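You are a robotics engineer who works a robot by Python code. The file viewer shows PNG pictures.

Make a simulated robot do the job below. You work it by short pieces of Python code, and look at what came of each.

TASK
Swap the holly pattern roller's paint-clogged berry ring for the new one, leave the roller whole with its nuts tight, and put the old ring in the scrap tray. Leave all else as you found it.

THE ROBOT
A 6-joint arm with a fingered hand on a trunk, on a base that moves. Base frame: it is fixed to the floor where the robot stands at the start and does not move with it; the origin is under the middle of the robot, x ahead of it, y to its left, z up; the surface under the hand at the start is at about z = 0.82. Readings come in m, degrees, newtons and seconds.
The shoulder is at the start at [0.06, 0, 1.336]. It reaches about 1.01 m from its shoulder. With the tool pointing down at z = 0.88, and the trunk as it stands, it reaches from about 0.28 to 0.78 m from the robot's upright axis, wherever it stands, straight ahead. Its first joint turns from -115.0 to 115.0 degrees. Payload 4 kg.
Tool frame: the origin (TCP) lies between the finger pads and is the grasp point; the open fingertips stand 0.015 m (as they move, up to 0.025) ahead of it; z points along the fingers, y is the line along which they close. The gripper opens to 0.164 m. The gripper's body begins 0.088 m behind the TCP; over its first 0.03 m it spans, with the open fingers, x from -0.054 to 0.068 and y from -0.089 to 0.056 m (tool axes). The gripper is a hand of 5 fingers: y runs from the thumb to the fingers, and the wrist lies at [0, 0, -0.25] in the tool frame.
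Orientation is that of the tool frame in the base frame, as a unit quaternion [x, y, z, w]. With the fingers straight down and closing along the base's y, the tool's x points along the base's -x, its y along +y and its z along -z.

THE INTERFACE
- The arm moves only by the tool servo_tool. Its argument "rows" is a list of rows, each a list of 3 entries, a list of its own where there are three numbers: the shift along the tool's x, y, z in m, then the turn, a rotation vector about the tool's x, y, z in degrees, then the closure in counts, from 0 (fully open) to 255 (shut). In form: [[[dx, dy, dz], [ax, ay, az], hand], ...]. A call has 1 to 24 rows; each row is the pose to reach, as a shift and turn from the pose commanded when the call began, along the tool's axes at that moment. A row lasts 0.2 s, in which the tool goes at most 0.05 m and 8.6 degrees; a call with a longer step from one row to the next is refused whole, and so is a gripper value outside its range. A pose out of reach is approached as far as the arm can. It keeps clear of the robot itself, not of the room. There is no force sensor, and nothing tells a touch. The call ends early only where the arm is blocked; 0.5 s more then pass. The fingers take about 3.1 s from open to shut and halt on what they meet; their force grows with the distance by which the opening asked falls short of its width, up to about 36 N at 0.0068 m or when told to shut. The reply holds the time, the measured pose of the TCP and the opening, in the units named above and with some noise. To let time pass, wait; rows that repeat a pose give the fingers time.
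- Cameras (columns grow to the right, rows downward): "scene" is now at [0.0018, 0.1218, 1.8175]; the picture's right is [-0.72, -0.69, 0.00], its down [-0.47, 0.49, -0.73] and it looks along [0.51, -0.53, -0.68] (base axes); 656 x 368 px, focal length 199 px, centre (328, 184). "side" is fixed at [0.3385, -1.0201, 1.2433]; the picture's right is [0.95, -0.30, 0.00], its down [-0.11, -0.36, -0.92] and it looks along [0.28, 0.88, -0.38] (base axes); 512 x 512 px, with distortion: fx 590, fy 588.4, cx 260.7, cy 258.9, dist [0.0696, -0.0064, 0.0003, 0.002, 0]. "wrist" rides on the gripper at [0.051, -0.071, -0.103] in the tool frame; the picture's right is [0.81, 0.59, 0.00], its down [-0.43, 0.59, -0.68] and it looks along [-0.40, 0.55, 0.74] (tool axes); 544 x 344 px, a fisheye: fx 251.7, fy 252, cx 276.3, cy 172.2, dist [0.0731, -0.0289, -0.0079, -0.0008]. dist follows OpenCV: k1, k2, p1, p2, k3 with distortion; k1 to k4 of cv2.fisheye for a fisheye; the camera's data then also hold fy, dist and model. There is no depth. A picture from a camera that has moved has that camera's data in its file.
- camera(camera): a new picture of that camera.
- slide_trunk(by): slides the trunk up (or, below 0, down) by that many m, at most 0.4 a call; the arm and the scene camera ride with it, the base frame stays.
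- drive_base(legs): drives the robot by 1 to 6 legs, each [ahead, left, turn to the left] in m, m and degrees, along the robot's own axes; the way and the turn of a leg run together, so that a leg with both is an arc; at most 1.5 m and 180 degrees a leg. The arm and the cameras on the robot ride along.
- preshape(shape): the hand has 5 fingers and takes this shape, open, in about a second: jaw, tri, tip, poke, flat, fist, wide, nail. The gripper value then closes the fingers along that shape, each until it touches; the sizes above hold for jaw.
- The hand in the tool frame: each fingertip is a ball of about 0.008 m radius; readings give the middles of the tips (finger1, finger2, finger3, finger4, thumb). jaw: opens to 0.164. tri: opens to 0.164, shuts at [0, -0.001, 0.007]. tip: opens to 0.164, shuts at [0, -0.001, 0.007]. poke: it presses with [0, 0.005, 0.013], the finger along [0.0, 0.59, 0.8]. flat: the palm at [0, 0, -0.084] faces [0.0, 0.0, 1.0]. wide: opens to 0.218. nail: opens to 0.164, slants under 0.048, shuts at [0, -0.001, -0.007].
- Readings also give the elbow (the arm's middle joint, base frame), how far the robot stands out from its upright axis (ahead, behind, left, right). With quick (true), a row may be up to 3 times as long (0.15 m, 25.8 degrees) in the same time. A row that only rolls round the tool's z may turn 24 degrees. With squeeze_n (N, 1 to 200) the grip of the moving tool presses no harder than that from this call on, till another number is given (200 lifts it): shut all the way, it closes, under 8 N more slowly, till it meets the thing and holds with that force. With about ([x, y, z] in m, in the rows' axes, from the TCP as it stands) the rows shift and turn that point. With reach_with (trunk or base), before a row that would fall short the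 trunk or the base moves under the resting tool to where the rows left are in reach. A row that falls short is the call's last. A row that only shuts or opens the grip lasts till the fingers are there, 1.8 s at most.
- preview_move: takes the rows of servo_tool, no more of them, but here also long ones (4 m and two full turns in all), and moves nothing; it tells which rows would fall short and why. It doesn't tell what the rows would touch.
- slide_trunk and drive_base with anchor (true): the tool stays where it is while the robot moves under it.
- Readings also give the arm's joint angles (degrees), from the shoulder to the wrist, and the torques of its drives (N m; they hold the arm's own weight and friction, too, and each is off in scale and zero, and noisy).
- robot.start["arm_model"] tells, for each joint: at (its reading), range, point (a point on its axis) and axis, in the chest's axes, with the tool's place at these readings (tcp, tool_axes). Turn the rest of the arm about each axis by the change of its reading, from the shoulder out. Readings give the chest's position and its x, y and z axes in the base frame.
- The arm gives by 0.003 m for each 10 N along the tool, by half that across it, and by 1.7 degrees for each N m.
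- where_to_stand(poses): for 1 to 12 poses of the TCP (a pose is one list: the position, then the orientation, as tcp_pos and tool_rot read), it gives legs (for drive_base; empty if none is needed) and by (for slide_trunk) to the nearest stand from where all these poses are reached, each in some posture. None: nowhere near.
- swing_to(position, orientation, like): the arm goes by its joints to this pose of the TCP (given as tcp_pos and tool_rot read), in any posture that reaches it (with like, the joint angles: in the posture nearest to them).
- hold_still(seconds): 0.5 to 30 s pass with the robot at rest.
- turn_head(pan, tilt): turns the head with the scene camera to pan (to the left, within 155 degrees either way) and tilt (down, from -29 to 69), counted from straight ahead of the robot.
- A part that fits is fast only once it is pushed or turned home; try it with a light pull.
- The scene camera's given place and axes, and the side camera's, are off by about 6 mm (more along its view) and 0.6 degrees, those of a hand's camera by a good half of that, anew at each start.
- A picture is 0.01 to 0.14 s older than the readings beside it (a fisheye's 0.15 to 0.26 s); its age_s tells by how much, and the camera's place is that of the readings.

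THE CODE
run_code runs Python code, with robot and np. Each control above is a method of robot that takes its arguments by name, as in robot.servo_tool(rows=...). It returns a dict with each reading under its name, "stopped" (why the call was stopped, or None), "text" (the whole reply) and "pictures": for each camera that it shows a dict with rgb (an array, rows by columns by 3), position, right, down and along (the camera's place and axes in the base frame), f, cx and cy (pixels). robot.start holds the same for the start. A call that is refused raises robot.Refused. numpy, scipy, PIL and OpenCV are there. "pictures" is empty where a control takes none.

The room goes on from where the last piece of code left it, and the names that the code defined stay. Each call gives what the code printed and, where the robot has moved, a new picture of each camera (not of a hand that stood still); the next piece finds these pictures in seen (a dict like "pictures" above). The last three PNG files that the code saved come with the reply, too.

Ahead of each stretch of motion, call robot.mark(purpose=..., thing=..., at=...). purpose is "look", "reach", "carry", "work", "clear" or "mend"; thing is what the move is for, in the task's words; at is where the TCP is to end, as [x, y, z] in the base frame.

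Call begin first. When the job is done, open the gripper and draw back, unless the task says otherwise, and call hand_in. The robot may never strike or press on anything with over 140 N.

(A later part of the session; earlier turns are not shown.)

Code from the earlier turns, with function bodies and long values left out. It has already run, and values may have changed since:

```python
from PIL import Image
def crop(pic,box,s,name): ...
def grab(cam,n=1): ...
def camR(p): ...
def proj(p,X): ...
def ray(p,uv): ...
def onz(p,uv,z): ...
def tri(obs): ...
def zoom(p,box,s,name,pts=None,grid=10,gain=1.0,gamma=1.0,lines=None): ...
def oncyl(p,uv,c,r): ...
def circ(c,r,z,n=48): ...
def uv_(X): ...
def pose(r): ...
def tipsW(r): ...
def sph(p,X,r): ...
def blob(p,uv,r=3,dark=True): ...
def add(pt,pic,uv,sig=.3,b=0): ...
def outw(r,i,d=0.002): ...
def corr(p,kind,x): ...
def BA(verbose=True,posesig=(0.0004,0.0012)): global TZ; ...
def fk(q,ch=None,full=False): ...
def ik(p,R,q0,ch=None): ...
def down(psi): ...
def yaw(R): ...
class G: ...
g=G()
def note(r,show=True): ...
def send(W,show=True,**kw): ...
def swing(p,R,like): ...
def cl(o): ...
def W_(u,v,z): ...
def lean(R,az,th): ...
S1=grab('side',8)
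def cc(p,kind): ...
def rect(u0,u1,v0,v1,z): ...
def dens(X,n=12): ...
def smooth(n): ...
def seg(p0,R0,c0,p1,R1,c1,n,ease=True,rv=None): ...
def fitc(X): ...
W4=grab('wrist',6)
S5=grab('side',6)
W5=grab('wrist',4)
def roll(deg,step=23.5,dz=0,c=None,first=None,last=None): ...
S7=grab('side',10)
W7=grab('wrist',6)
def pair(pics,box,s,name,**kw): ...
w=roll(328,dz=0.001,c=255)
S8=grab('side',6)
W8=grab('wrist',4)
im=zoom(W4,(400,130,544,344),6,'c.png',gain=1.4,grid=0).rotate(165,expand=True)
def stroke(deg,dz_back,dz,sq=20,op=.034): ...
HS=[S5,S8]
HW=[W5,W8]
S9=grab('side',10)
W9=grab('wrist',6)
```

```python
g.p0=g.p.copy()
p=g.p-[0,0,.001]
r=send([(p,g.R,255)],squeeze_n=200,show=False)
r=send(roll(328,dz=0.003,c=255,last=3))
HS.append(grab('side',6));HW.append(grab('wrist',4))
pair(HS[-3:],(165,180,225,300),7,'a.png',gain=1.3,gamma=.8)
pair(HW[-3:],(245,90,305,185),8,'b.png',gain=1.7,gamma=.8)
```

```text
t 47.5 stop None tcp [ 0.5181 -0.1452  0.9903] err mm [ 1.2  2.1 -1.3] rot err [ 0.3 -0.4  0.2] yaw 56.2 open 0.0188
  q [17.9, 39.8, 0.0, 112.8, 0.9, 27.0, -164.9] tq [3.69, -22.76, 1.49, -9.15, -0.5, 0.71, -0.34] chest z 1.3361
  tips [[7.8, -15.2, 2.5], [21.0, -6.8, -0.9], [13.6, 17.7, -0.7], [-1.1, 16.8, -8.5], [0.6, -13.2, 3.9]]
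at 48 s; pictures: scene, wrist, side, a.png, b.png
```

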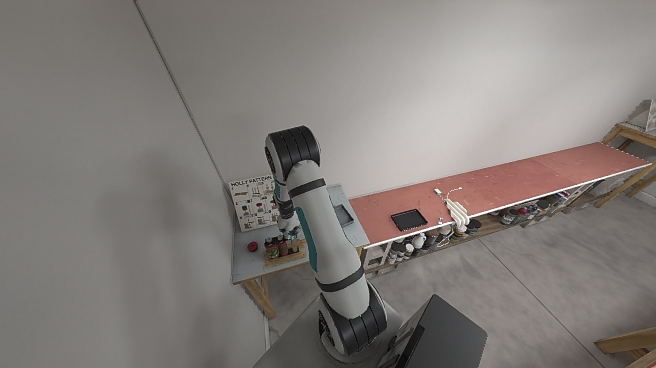

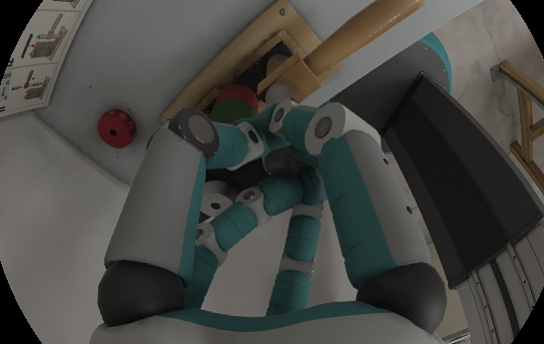

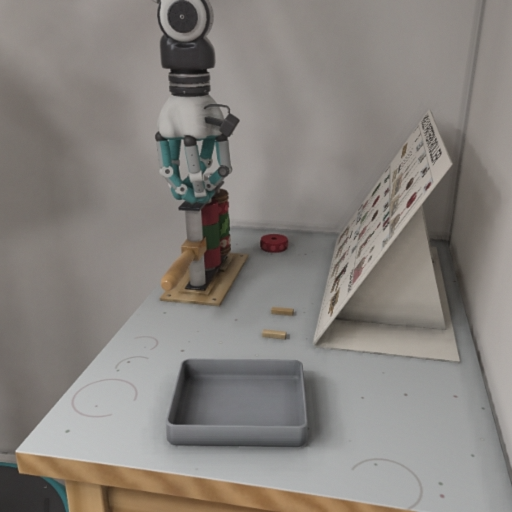

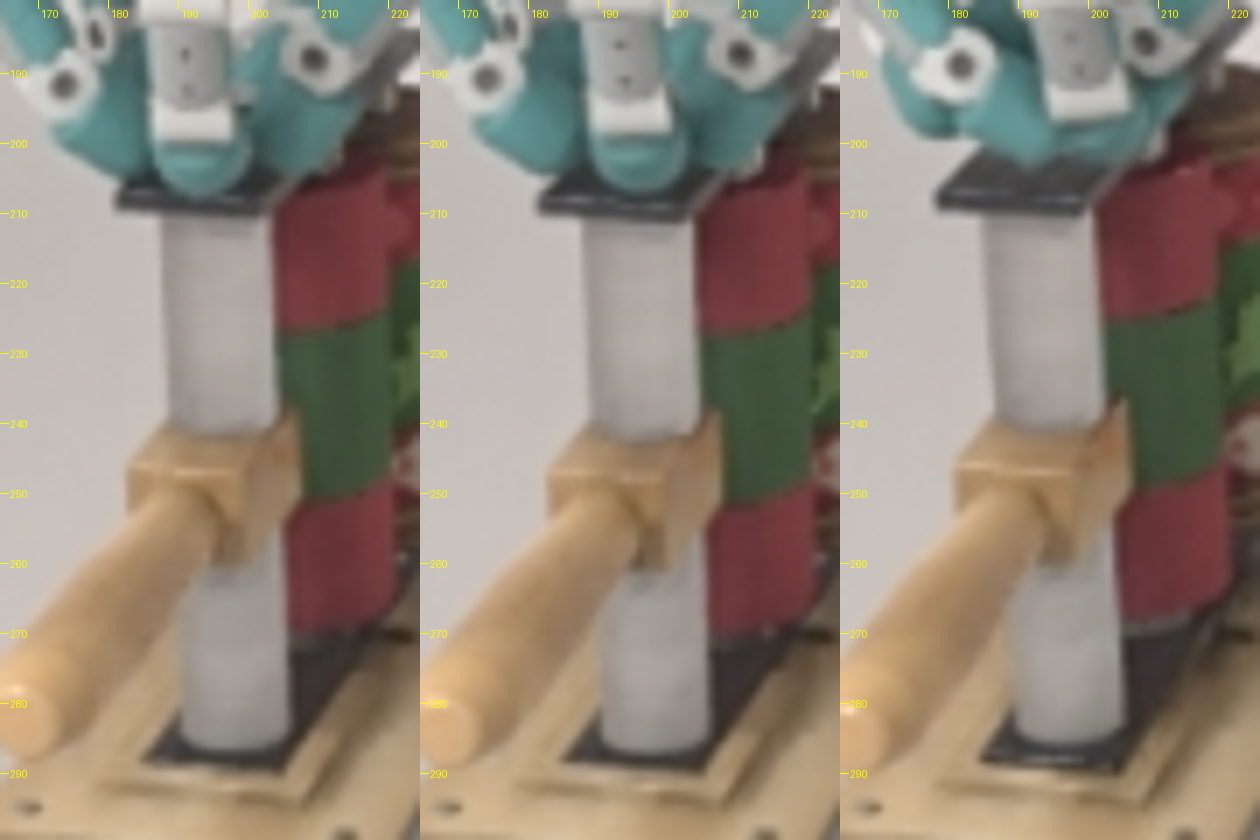

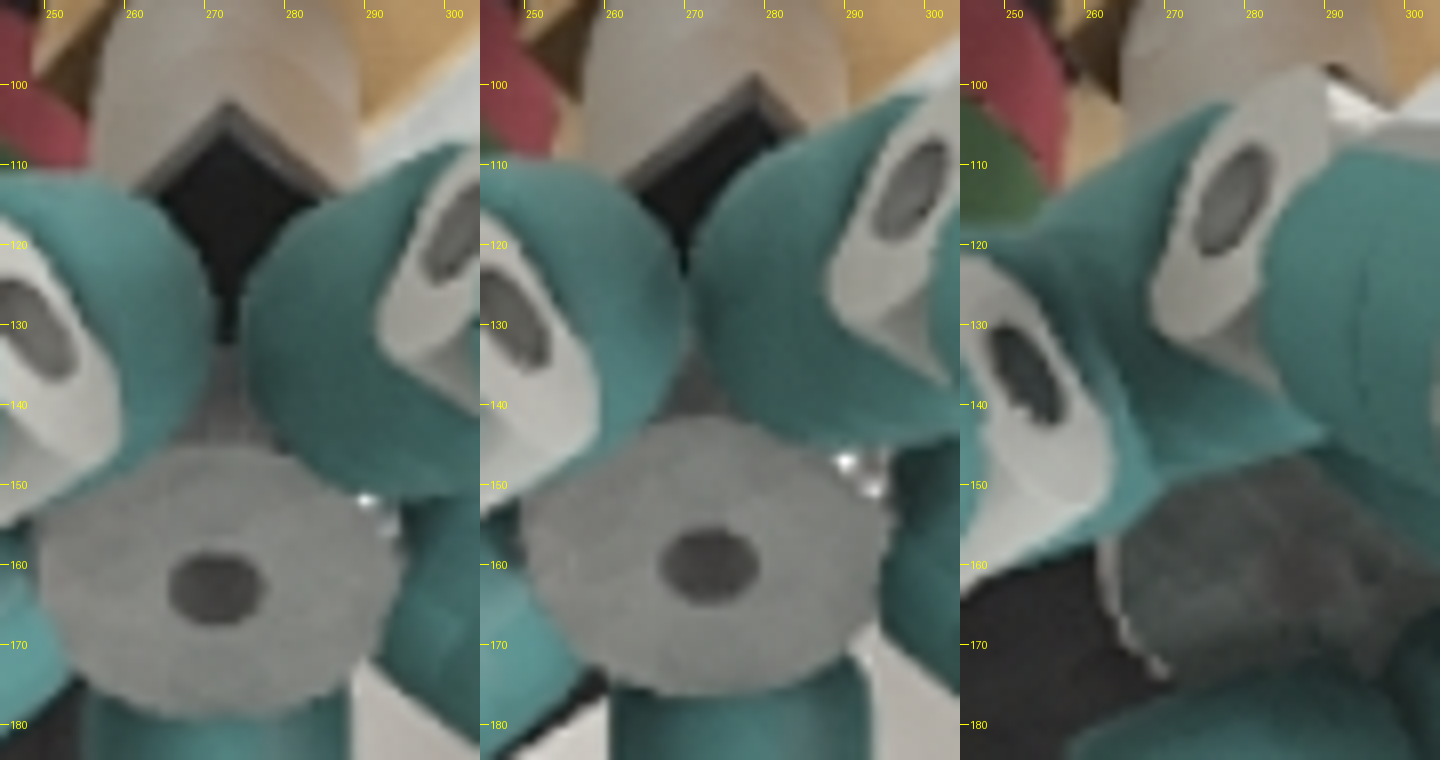

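```python
pair([S1,HS[-1]],(150,150,255,310),7,'a.png',gain=1.3,gamma=.8)
zoom(HW[-1],(140,0,420,300),4,'b.png',gain=1.7,gamma=.8)
```

```text
at 48 s; pictures: a.png, b.png
```

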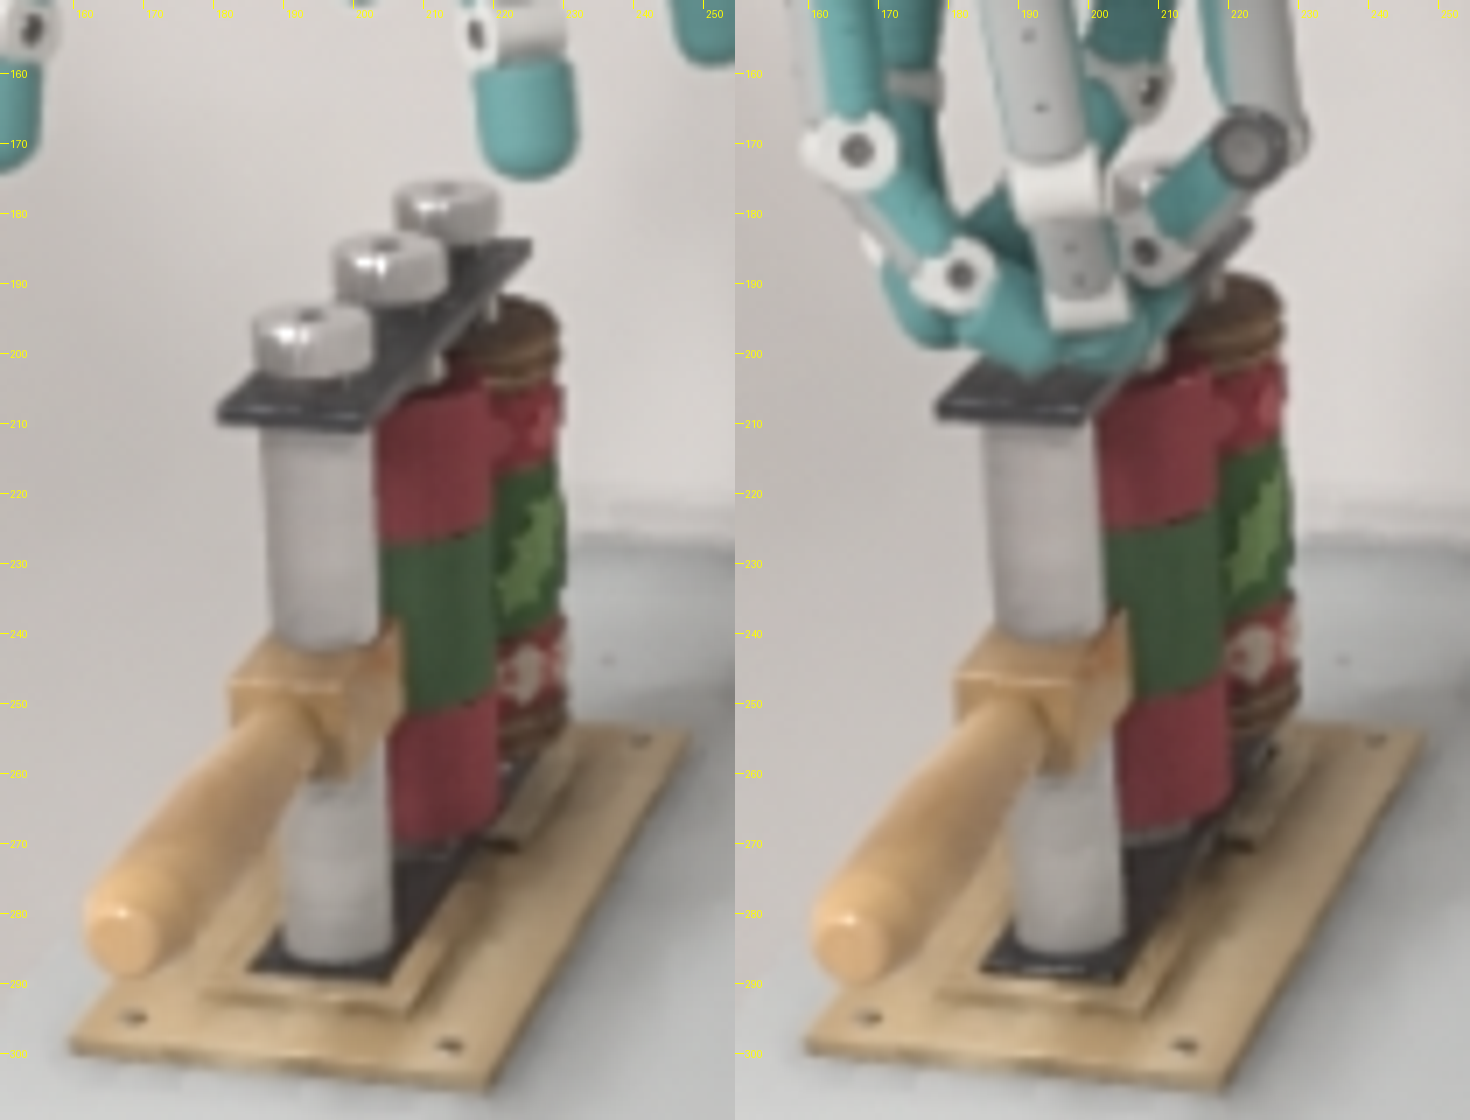

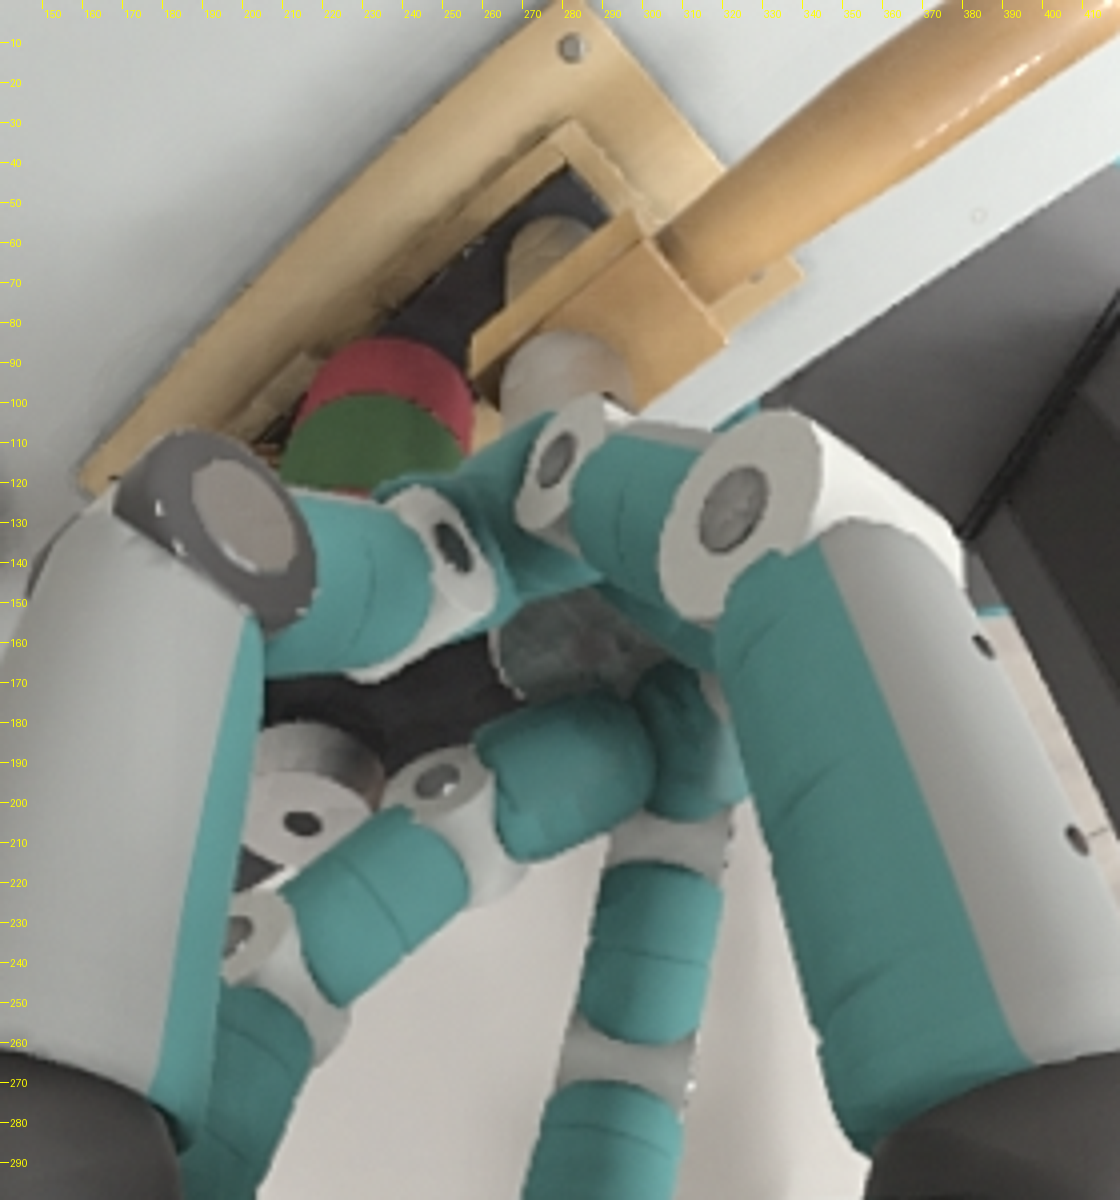

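```python
robot.mark(purpose='mend',thing='roller tipped in its stand',at=list(map(float,g.p)))
p=g.p.copy()
r=send([(p-[0,0,.0005*(i+1)],g.R,cl(o)) for i,o in enumerate([.012,.017,.021,.025,.029,.035])])
Sx=grab('side',8);Wx=grab('wrist',4)
pair([S1,Sx],(150,150,255,310),7,'a.png',gain=1.3,gamma=.8)
zoom(Wx,(140,0,420,300),4,'b.png',gain=1.7,gamma=.8)
```

```text
t 50.1 stop None tcp [ 0.5183 -0.1465  0.9883] err mm [ 1.4  0.8 -0.3] rot err [0.1 0.3 0.2] yaw 56.2 open 0.0366
  q [17.9, 40.3, 0.0, 112.0, 0.2, 27.9, -164.1] tq [-0.04, -19.15, 1.73, -7.8, 0.29, 0.11, -0.33] chest z 1.336
  tips [[18.9, -6.7, 4.4], [11.7, 16.8, 4.3], [-12.4, 16.2, 3.4], [-27.4, -12.8, 8.2], [0.3, -23.1, 5.0]]
at 50 s; pictures: scene, wrist, side, a.png, b.png
```

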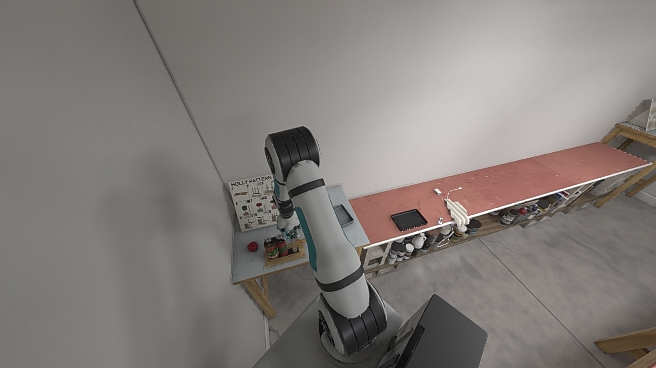

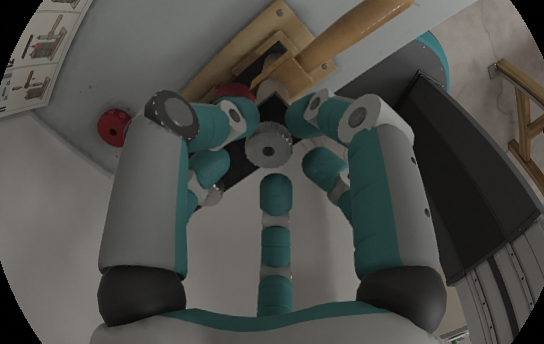

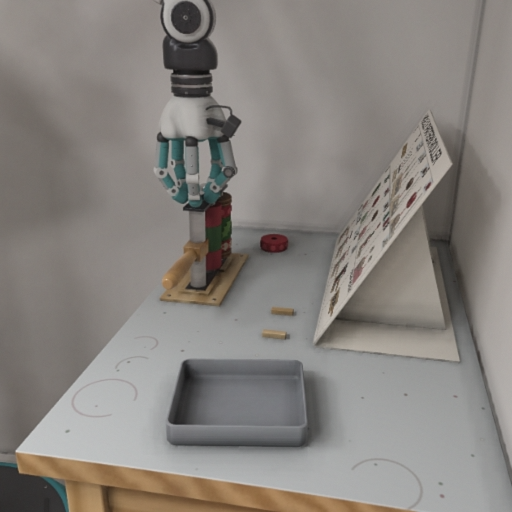

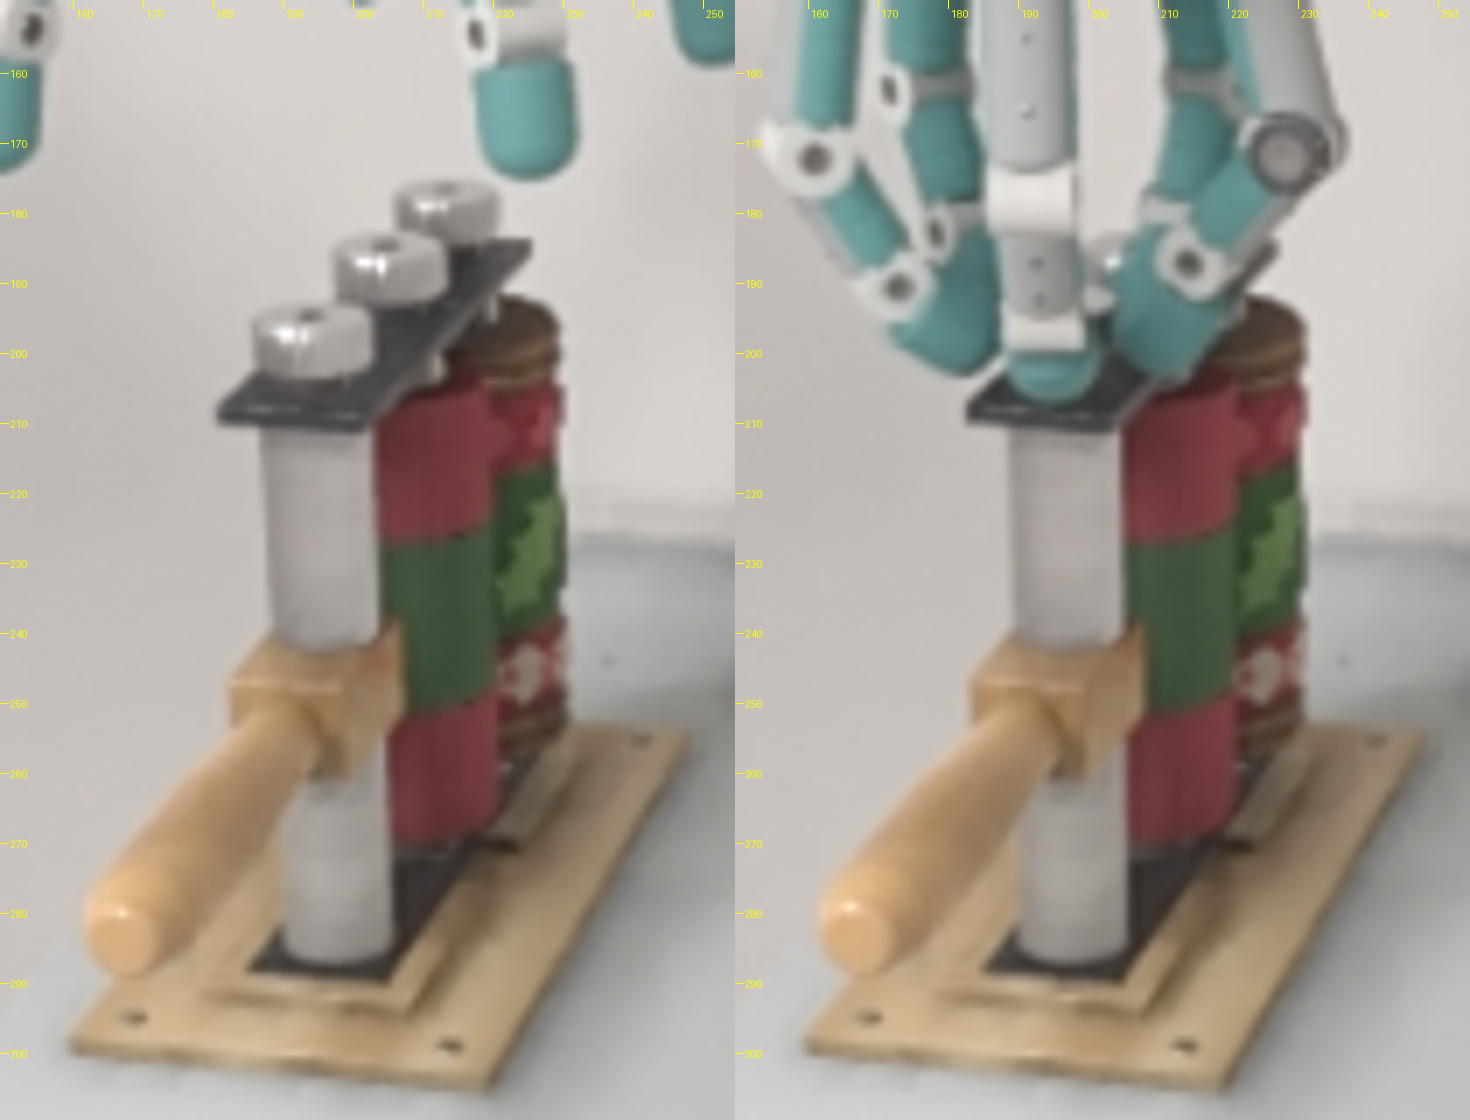

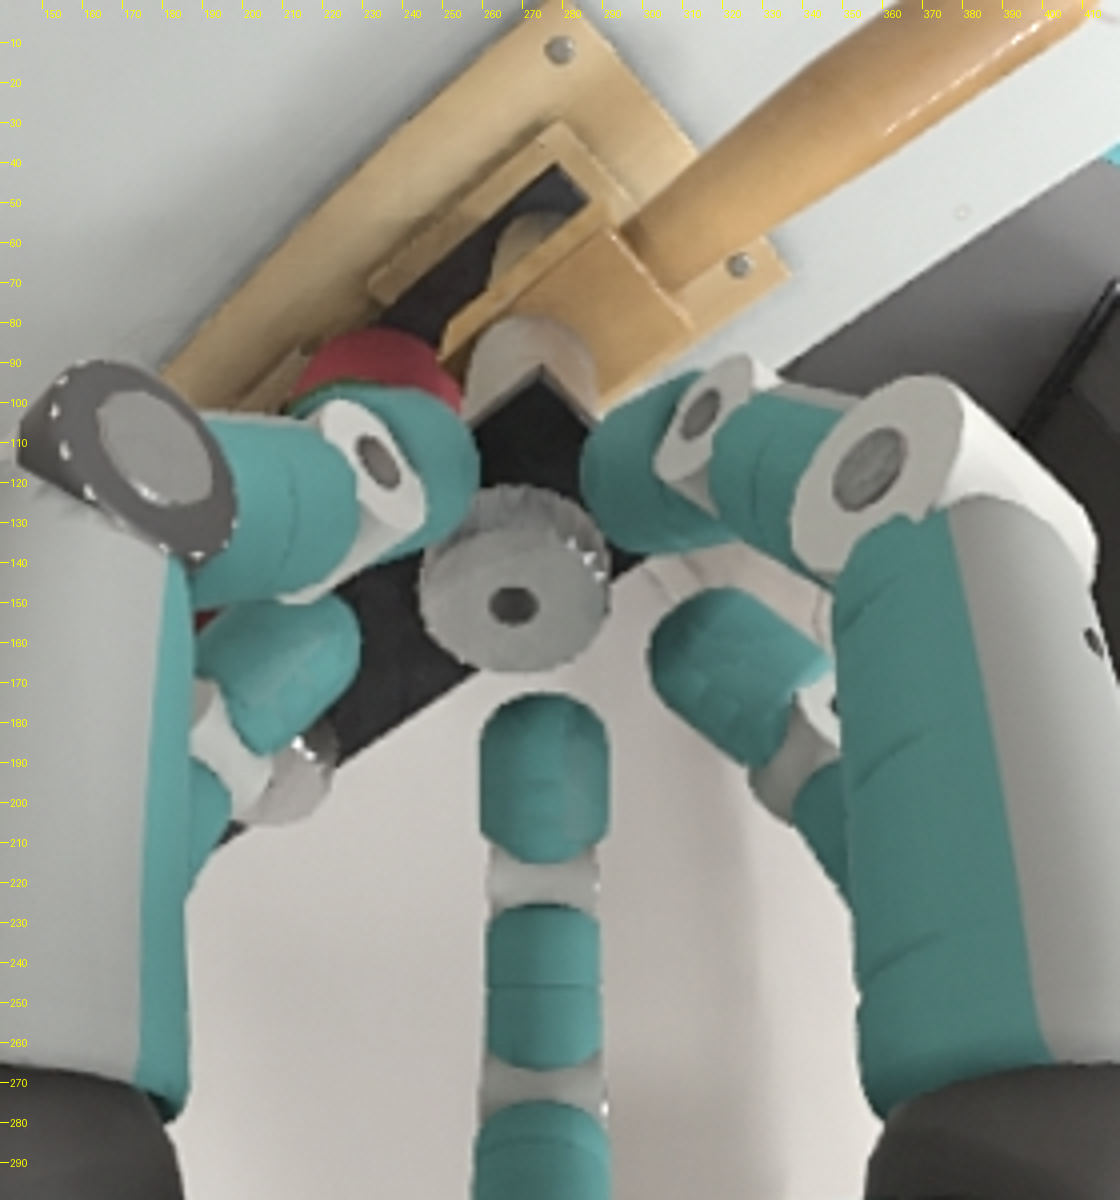

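```python
r=note(robot.hold_still(seconds=0.7))
Sx=grab('side',8);Wx=grab('wrist',4)
pair([S1,Sx],(150,150,255,310),7,'a.png',gain=1.3,gamma=.8)
zoom(Wx,(140,0,420,300),4,'b.png',gain=1.7,gamma=.8)
```

```text
t 50.8 stop None tcp [ 0.5161 -0.1472  0.9898] err mm [-0.8  0.1  1.2] rot err [-0.   0.3  0.1] yaw 56.1 open 0.0347
  q [17.9, 40.3, 0.0, 112.0, 0.0, 27.9, -163.9] tq [0.72, -19.6, 1.34, -7.11, 0.21, -0.02, -0.32] chest z 1.3365
  tips [[25.2, -7.6, 5.2], [16.9, 20.9, 6.9], [-15.5, 22.7, 6.9], [-25.4, -8.4, 6.7], [-0.1, -25.6, 7.3]]
at 51 s; pictures: scene, wrist, side, a.png, b.png
```

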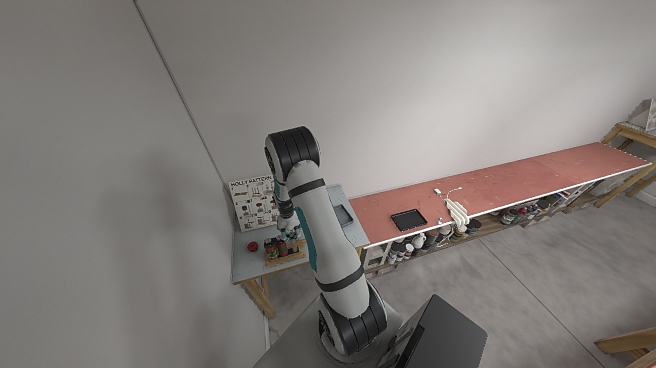

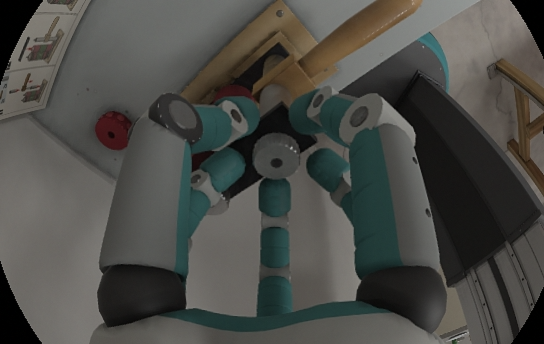

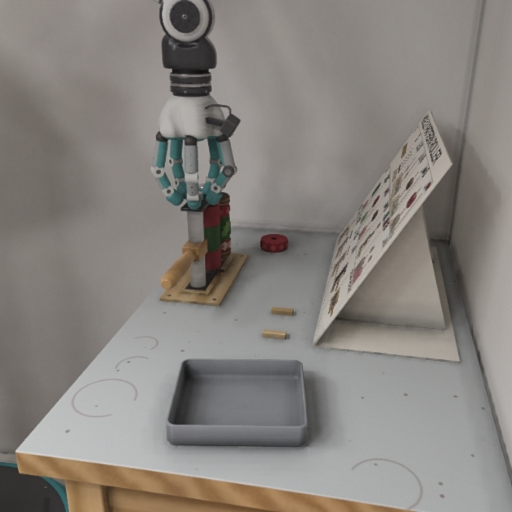

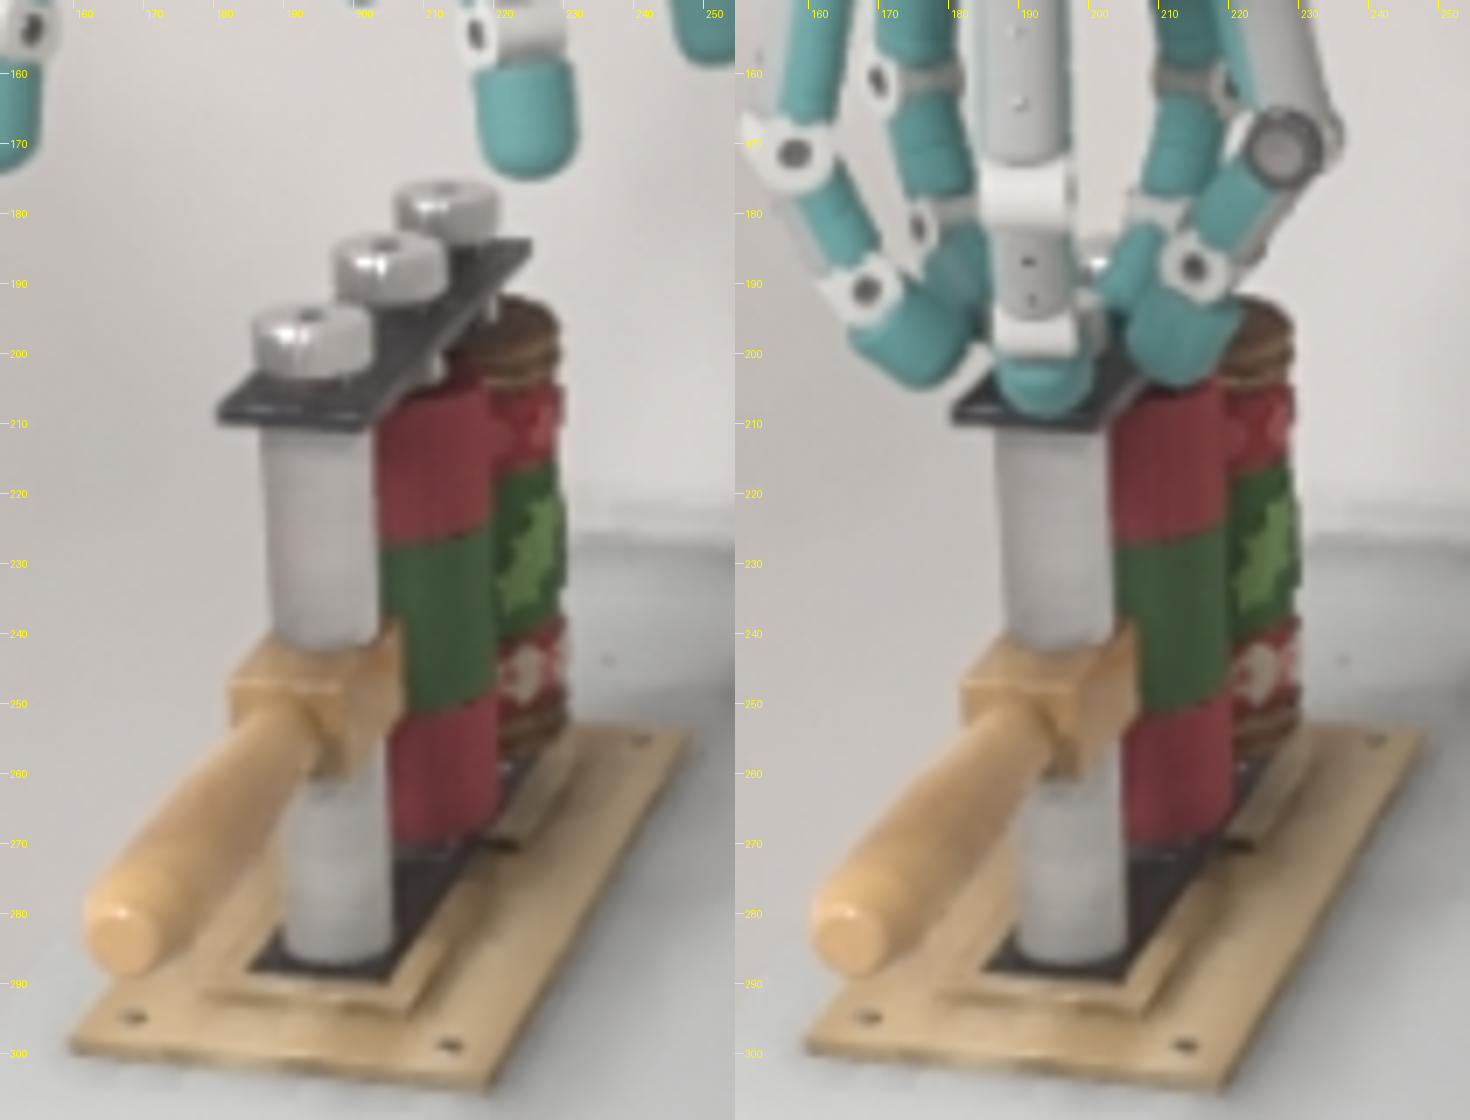

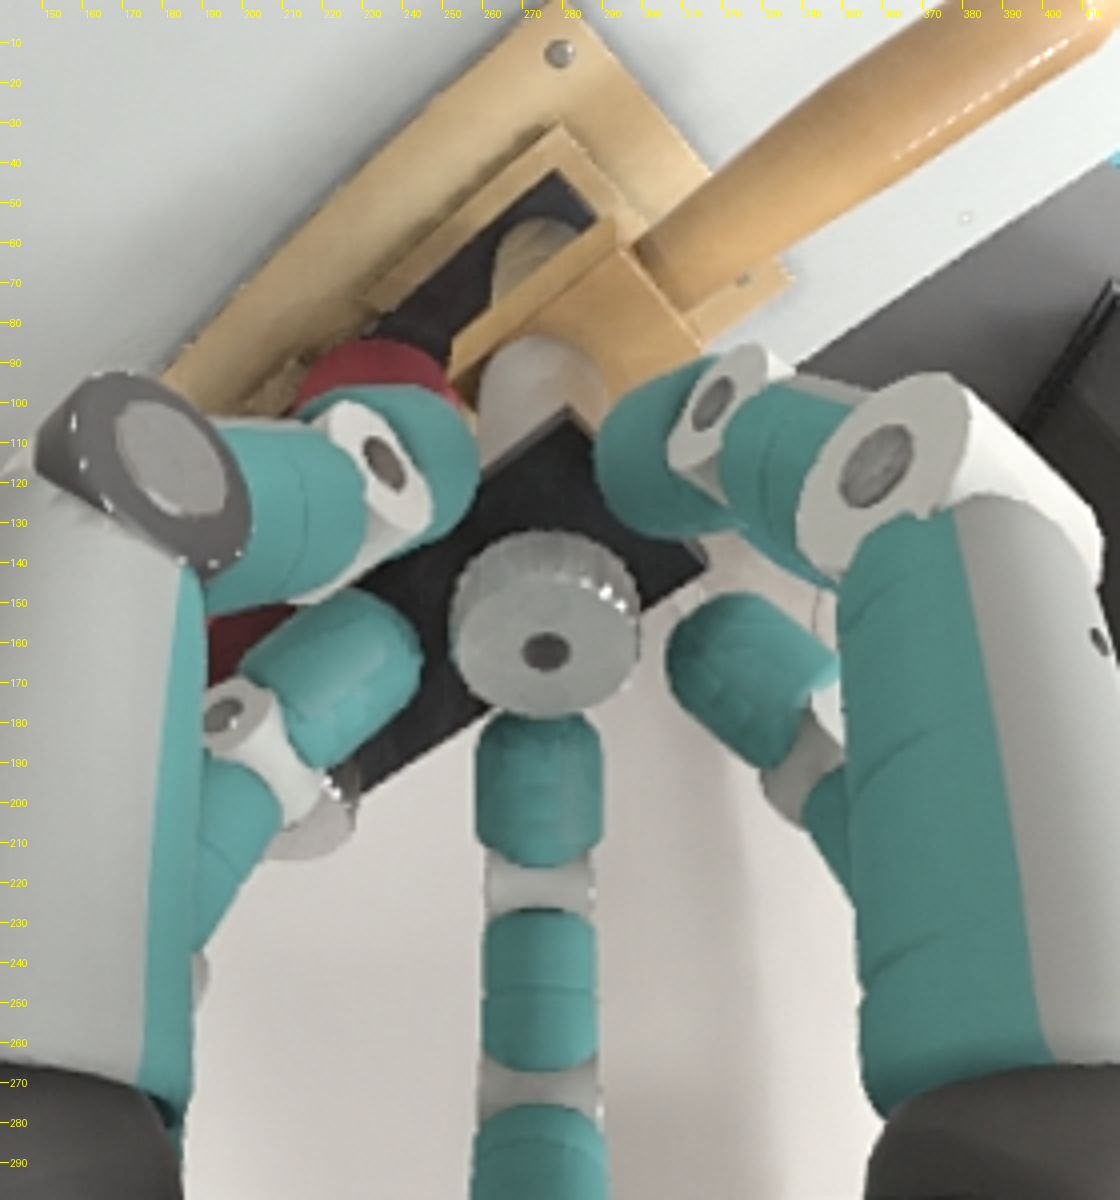

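```python
robot.mark(purpose='work',thing='nut at the handle end',at=list(map(float,g.p)))
print(g.p)
r=send(roll(-328,dz=0.9872-g.p[2],c=cl(.035),last=3))
S10=grab('side',10);W10=grab('wrist',6)
for S in (S1,S7,S9,S10): print(np.round(S['avg'][187:213,192:196].mean((1,2))).astype(int))
r=send([(g.p,g.R,255)],squeeze_n=8)
W11=grab('wrist',6)
pair([S1,S9,S10],(178,182,210,216),14,'a.png',gain=1.3,gamma=.8)
pair([W10,W11],(235,100,315,200),8,'b.png',gain=1.7,gamma=.8)
```

```text
[ 0.5169 -0.1473  0.9886]
t 55.1 stop None tcp [ 0.5177 -0.1484  0.9874] err mm [ 0.8 -1.1  0.2] rot err [ 0.   0.3 -0.3] yaw 87.7 open 0.0361
  q [18.0, 40.6, 0.0, 112.0, 0.0, 27.6, 164.2] tq [1.3, -19.41, 1.7, -7.68, 0.31, -0.03, -0.33] chest z 1.3365
  tips [[24.1, -8.7, 5.6], [16.0, 21.2, 6.6], [-15.2, 21.0, 6.2], [-24.5, -7.8, 6.7], [0.4, -26.2, 5.9]]
[149 148 148 148 149 146 131 100  90 129 151 144 121 111 106 105  99  57  47  44  41  42  41  42  65  89]
[ 80  80  78  74  72  82  91  68  96 108 116  88  71  65  64  63  51  27  24  28  29  31  43  41  62  88]
[ 78  77  74  73  90  87  70  86 104 114  82  71  68  67  66  56  45  43  40  35  37  34  46  42  60  90]
[ 87  84  81  88 102  84  77 113 133 100  74  65  66  66  63  53  47  39  34  34  35  34  38  40  59  87]
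t 56.6 stop None tcp [ 0.5173 -0.1481  0.9871] err mm [ 0.4 -0.8 -0.1] rot err [ 0.   0.3 -0.3] yaw 87.7 open 0.0212
  q [18.0, 40.6, 0.0, 112.1, 0.0, 27.6, 164.2] tq [0.66, -19.52, 2.34, -7.6, 0.24, 0.12, -0.34] chest z 1.3365
  tips [[16.4, -5.5, 5.9], [10.6, 14.8, 6.8], [-11.4, 16.0, 6.8], [-18.0, -6.7, 6.1], [-0.5, -16.2, 5.9]]
at 57 s; pictures: scene, wrist, side, a.png, b.png
```

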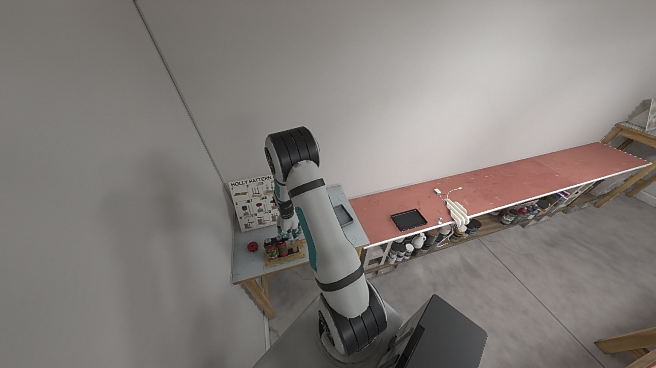

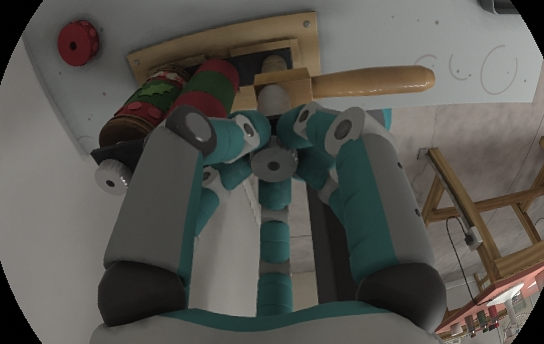

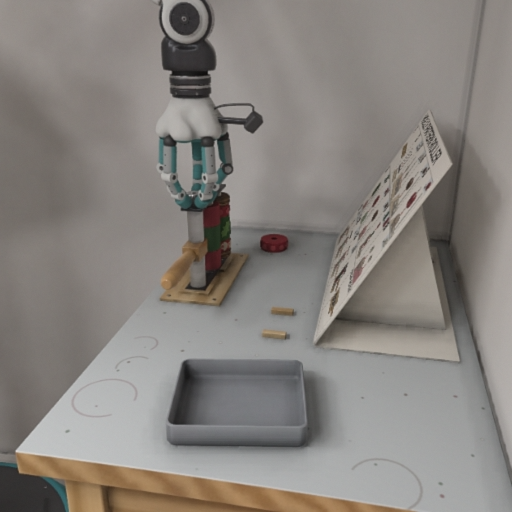

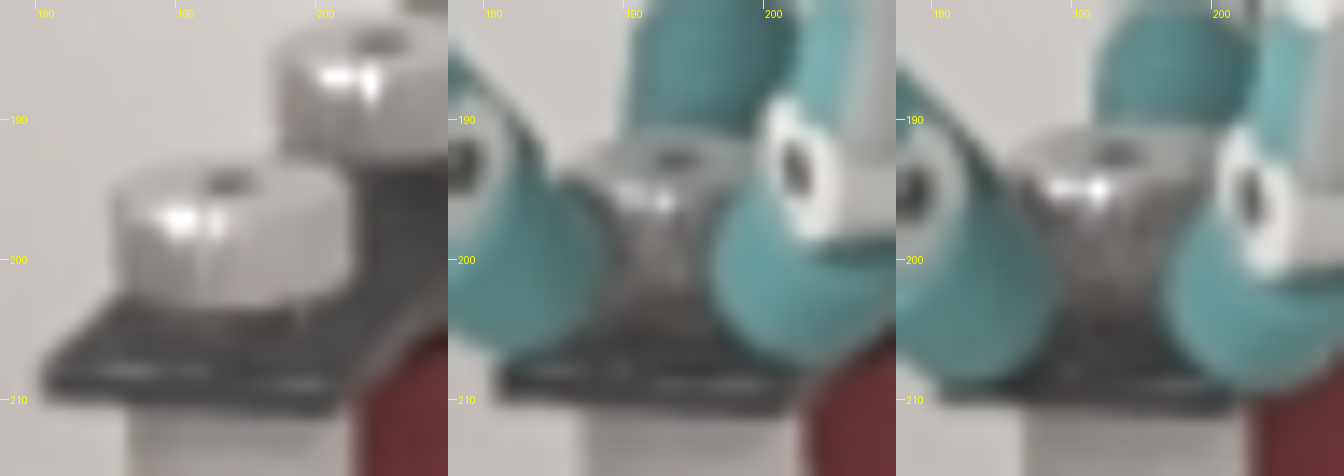

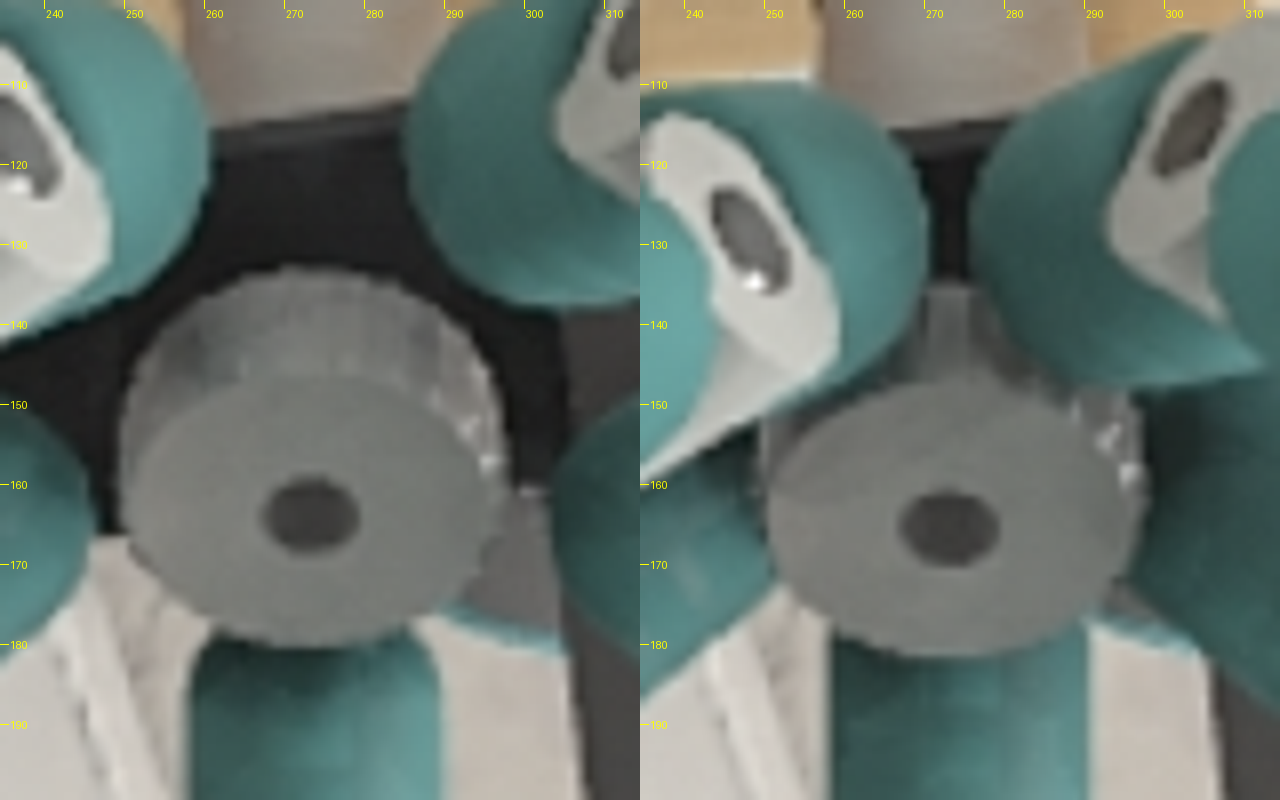

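```python
r=send(roll(328,dz=0.0025,c=255,last=3))
HS.append(grab('side',6));HW.append(grab('wrist',4))
pair([S1,HS[2],HS[-1]],(165,180,235,300),6,'a.png',gain=1.3,gamma=.8)
pair([HW[0],HW[2],HW[-1]],(245,90,305,185),8,'b.png',gain=1.7,gamma=.8)
```

```text
t 60.2 stop None tcp [ 0.516  -0.1464  0.9896] err mm [-0.9  0.9 -0.1] rot err [ 0.1  0.3 -0.1] yaw 55.9 open 0.0208
  q [18.0, 40.3, 0.0, 112.1, 0.1, 27.9, -164.0] tq [0.41, -20.29, 1.47, -8.16, 0.27, -0.21, -0.29] chest z 1.3372
  tips [[15.8, -4.6, 6.1], [10.6, 14.8, 6.8], [-11.4, 16.0, 6.8], [-18.0, -6.7, 6.1], [-0.5, -16.2, 5.9]]
at 60 s; pictures: scene, wrist, side, a.png, b.png
```

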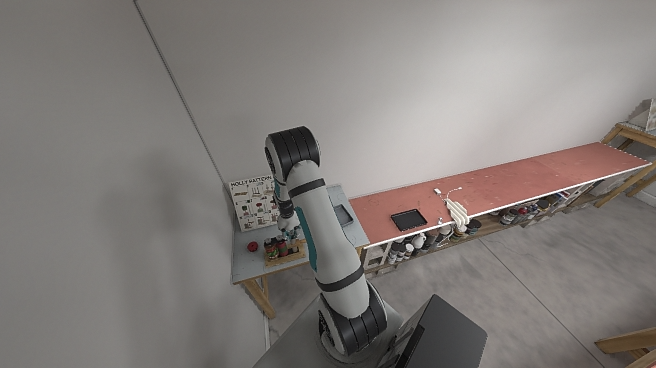

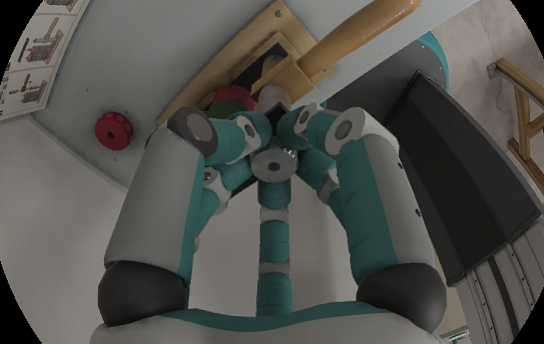

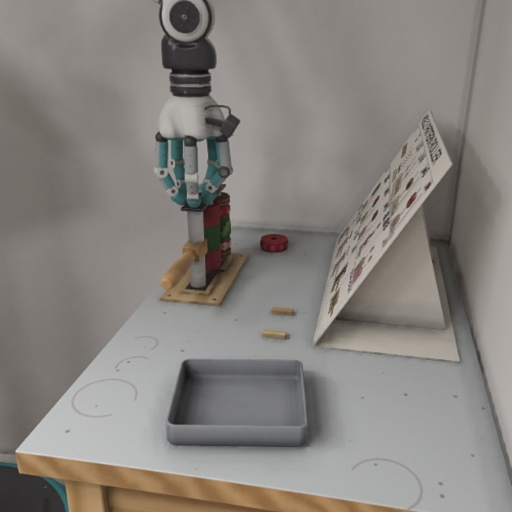

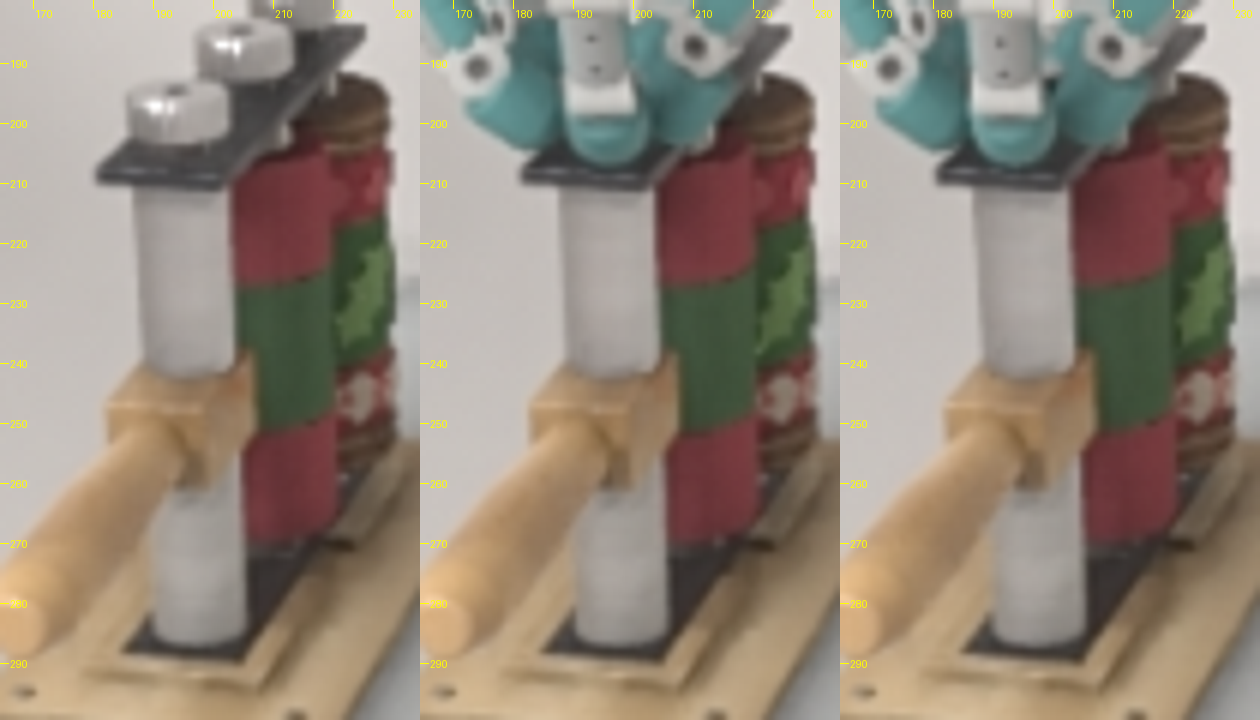

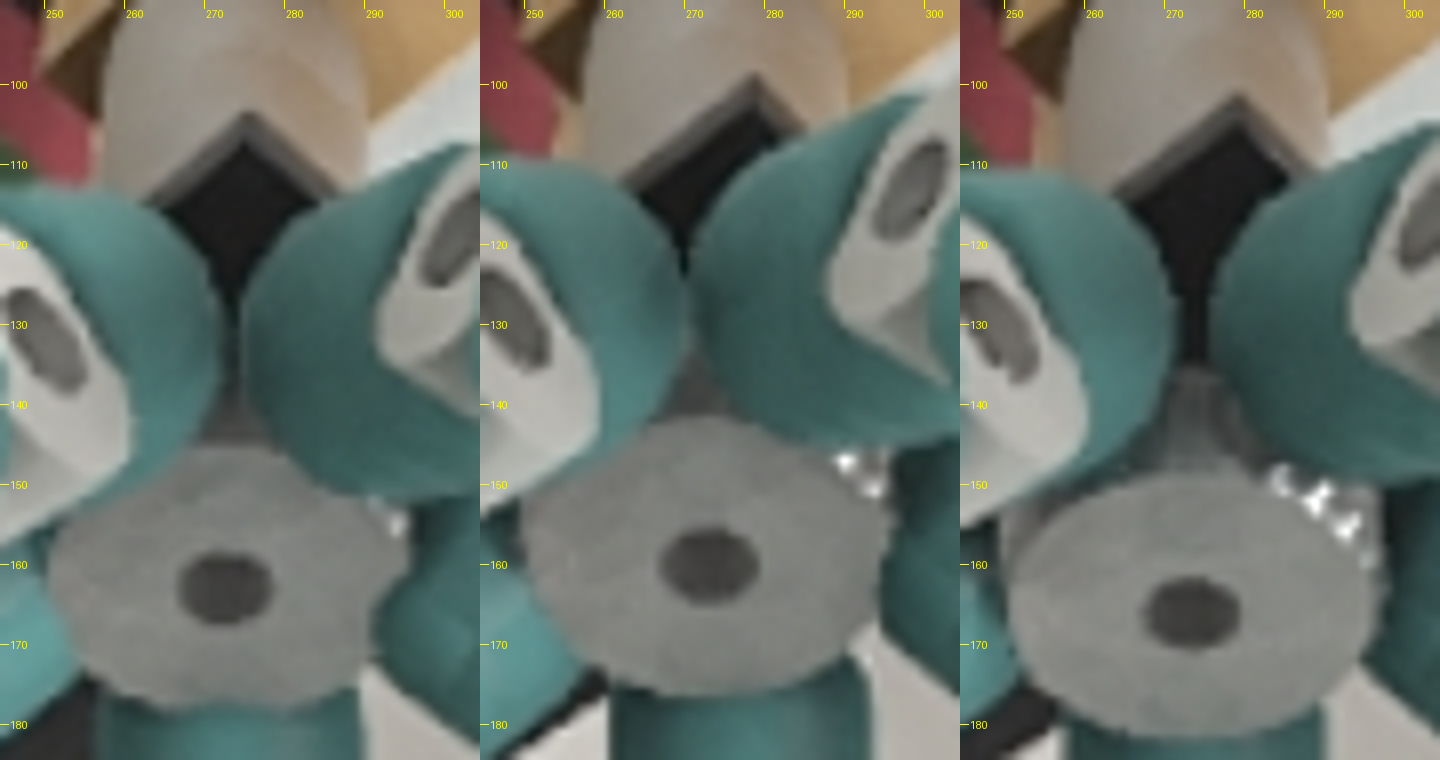

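```python
NA=W_(-0.105,0.11,0)
robot.mark(purpose='carry',thing='nut at the handle end',at=[float(NA[0]),float(NA[1]),0.838])
p=g.p.copy()
r=send([(p+[0,0,z],g.R,255) for z in (.002,.005,.010,.017,.024,.028,.029)])
S12=grab('side',8);W12=grab('wrist',6)
pair([S1,S12],(165,150,245,300),8,'a.png',gain=1.3,gamma=.8)
zoom(W12,(140,0,420,300),4,'b.png',gain=1.7,gamma=.8)
```

```text
t 61.8 stop None tcp [ 0.5171 -0.1471  1.0183] err mm [ 0.2  0.2 -0.4] rot err [ 0.1  0.3 -0.3] yaw 55.7 open 0.0208
  q [18.0, 36.3, 0.0, 113.1, 0.1, 30.7, -163.8] tq [0.24, -18.49, 1.33, -8.51, 0.2, 0.09, -0.27] chest z 1.3372
  tips [[15.8, -4.6, 6.1], [10.6, 14.8, 6.8], [-11.4, 16.0, 6.8], [-18.0, -6.7, 6.1], [-0.5, -16.2, 5.9]]
at 62 s; pictures: scene, wrist, side, a.png, b.png
```

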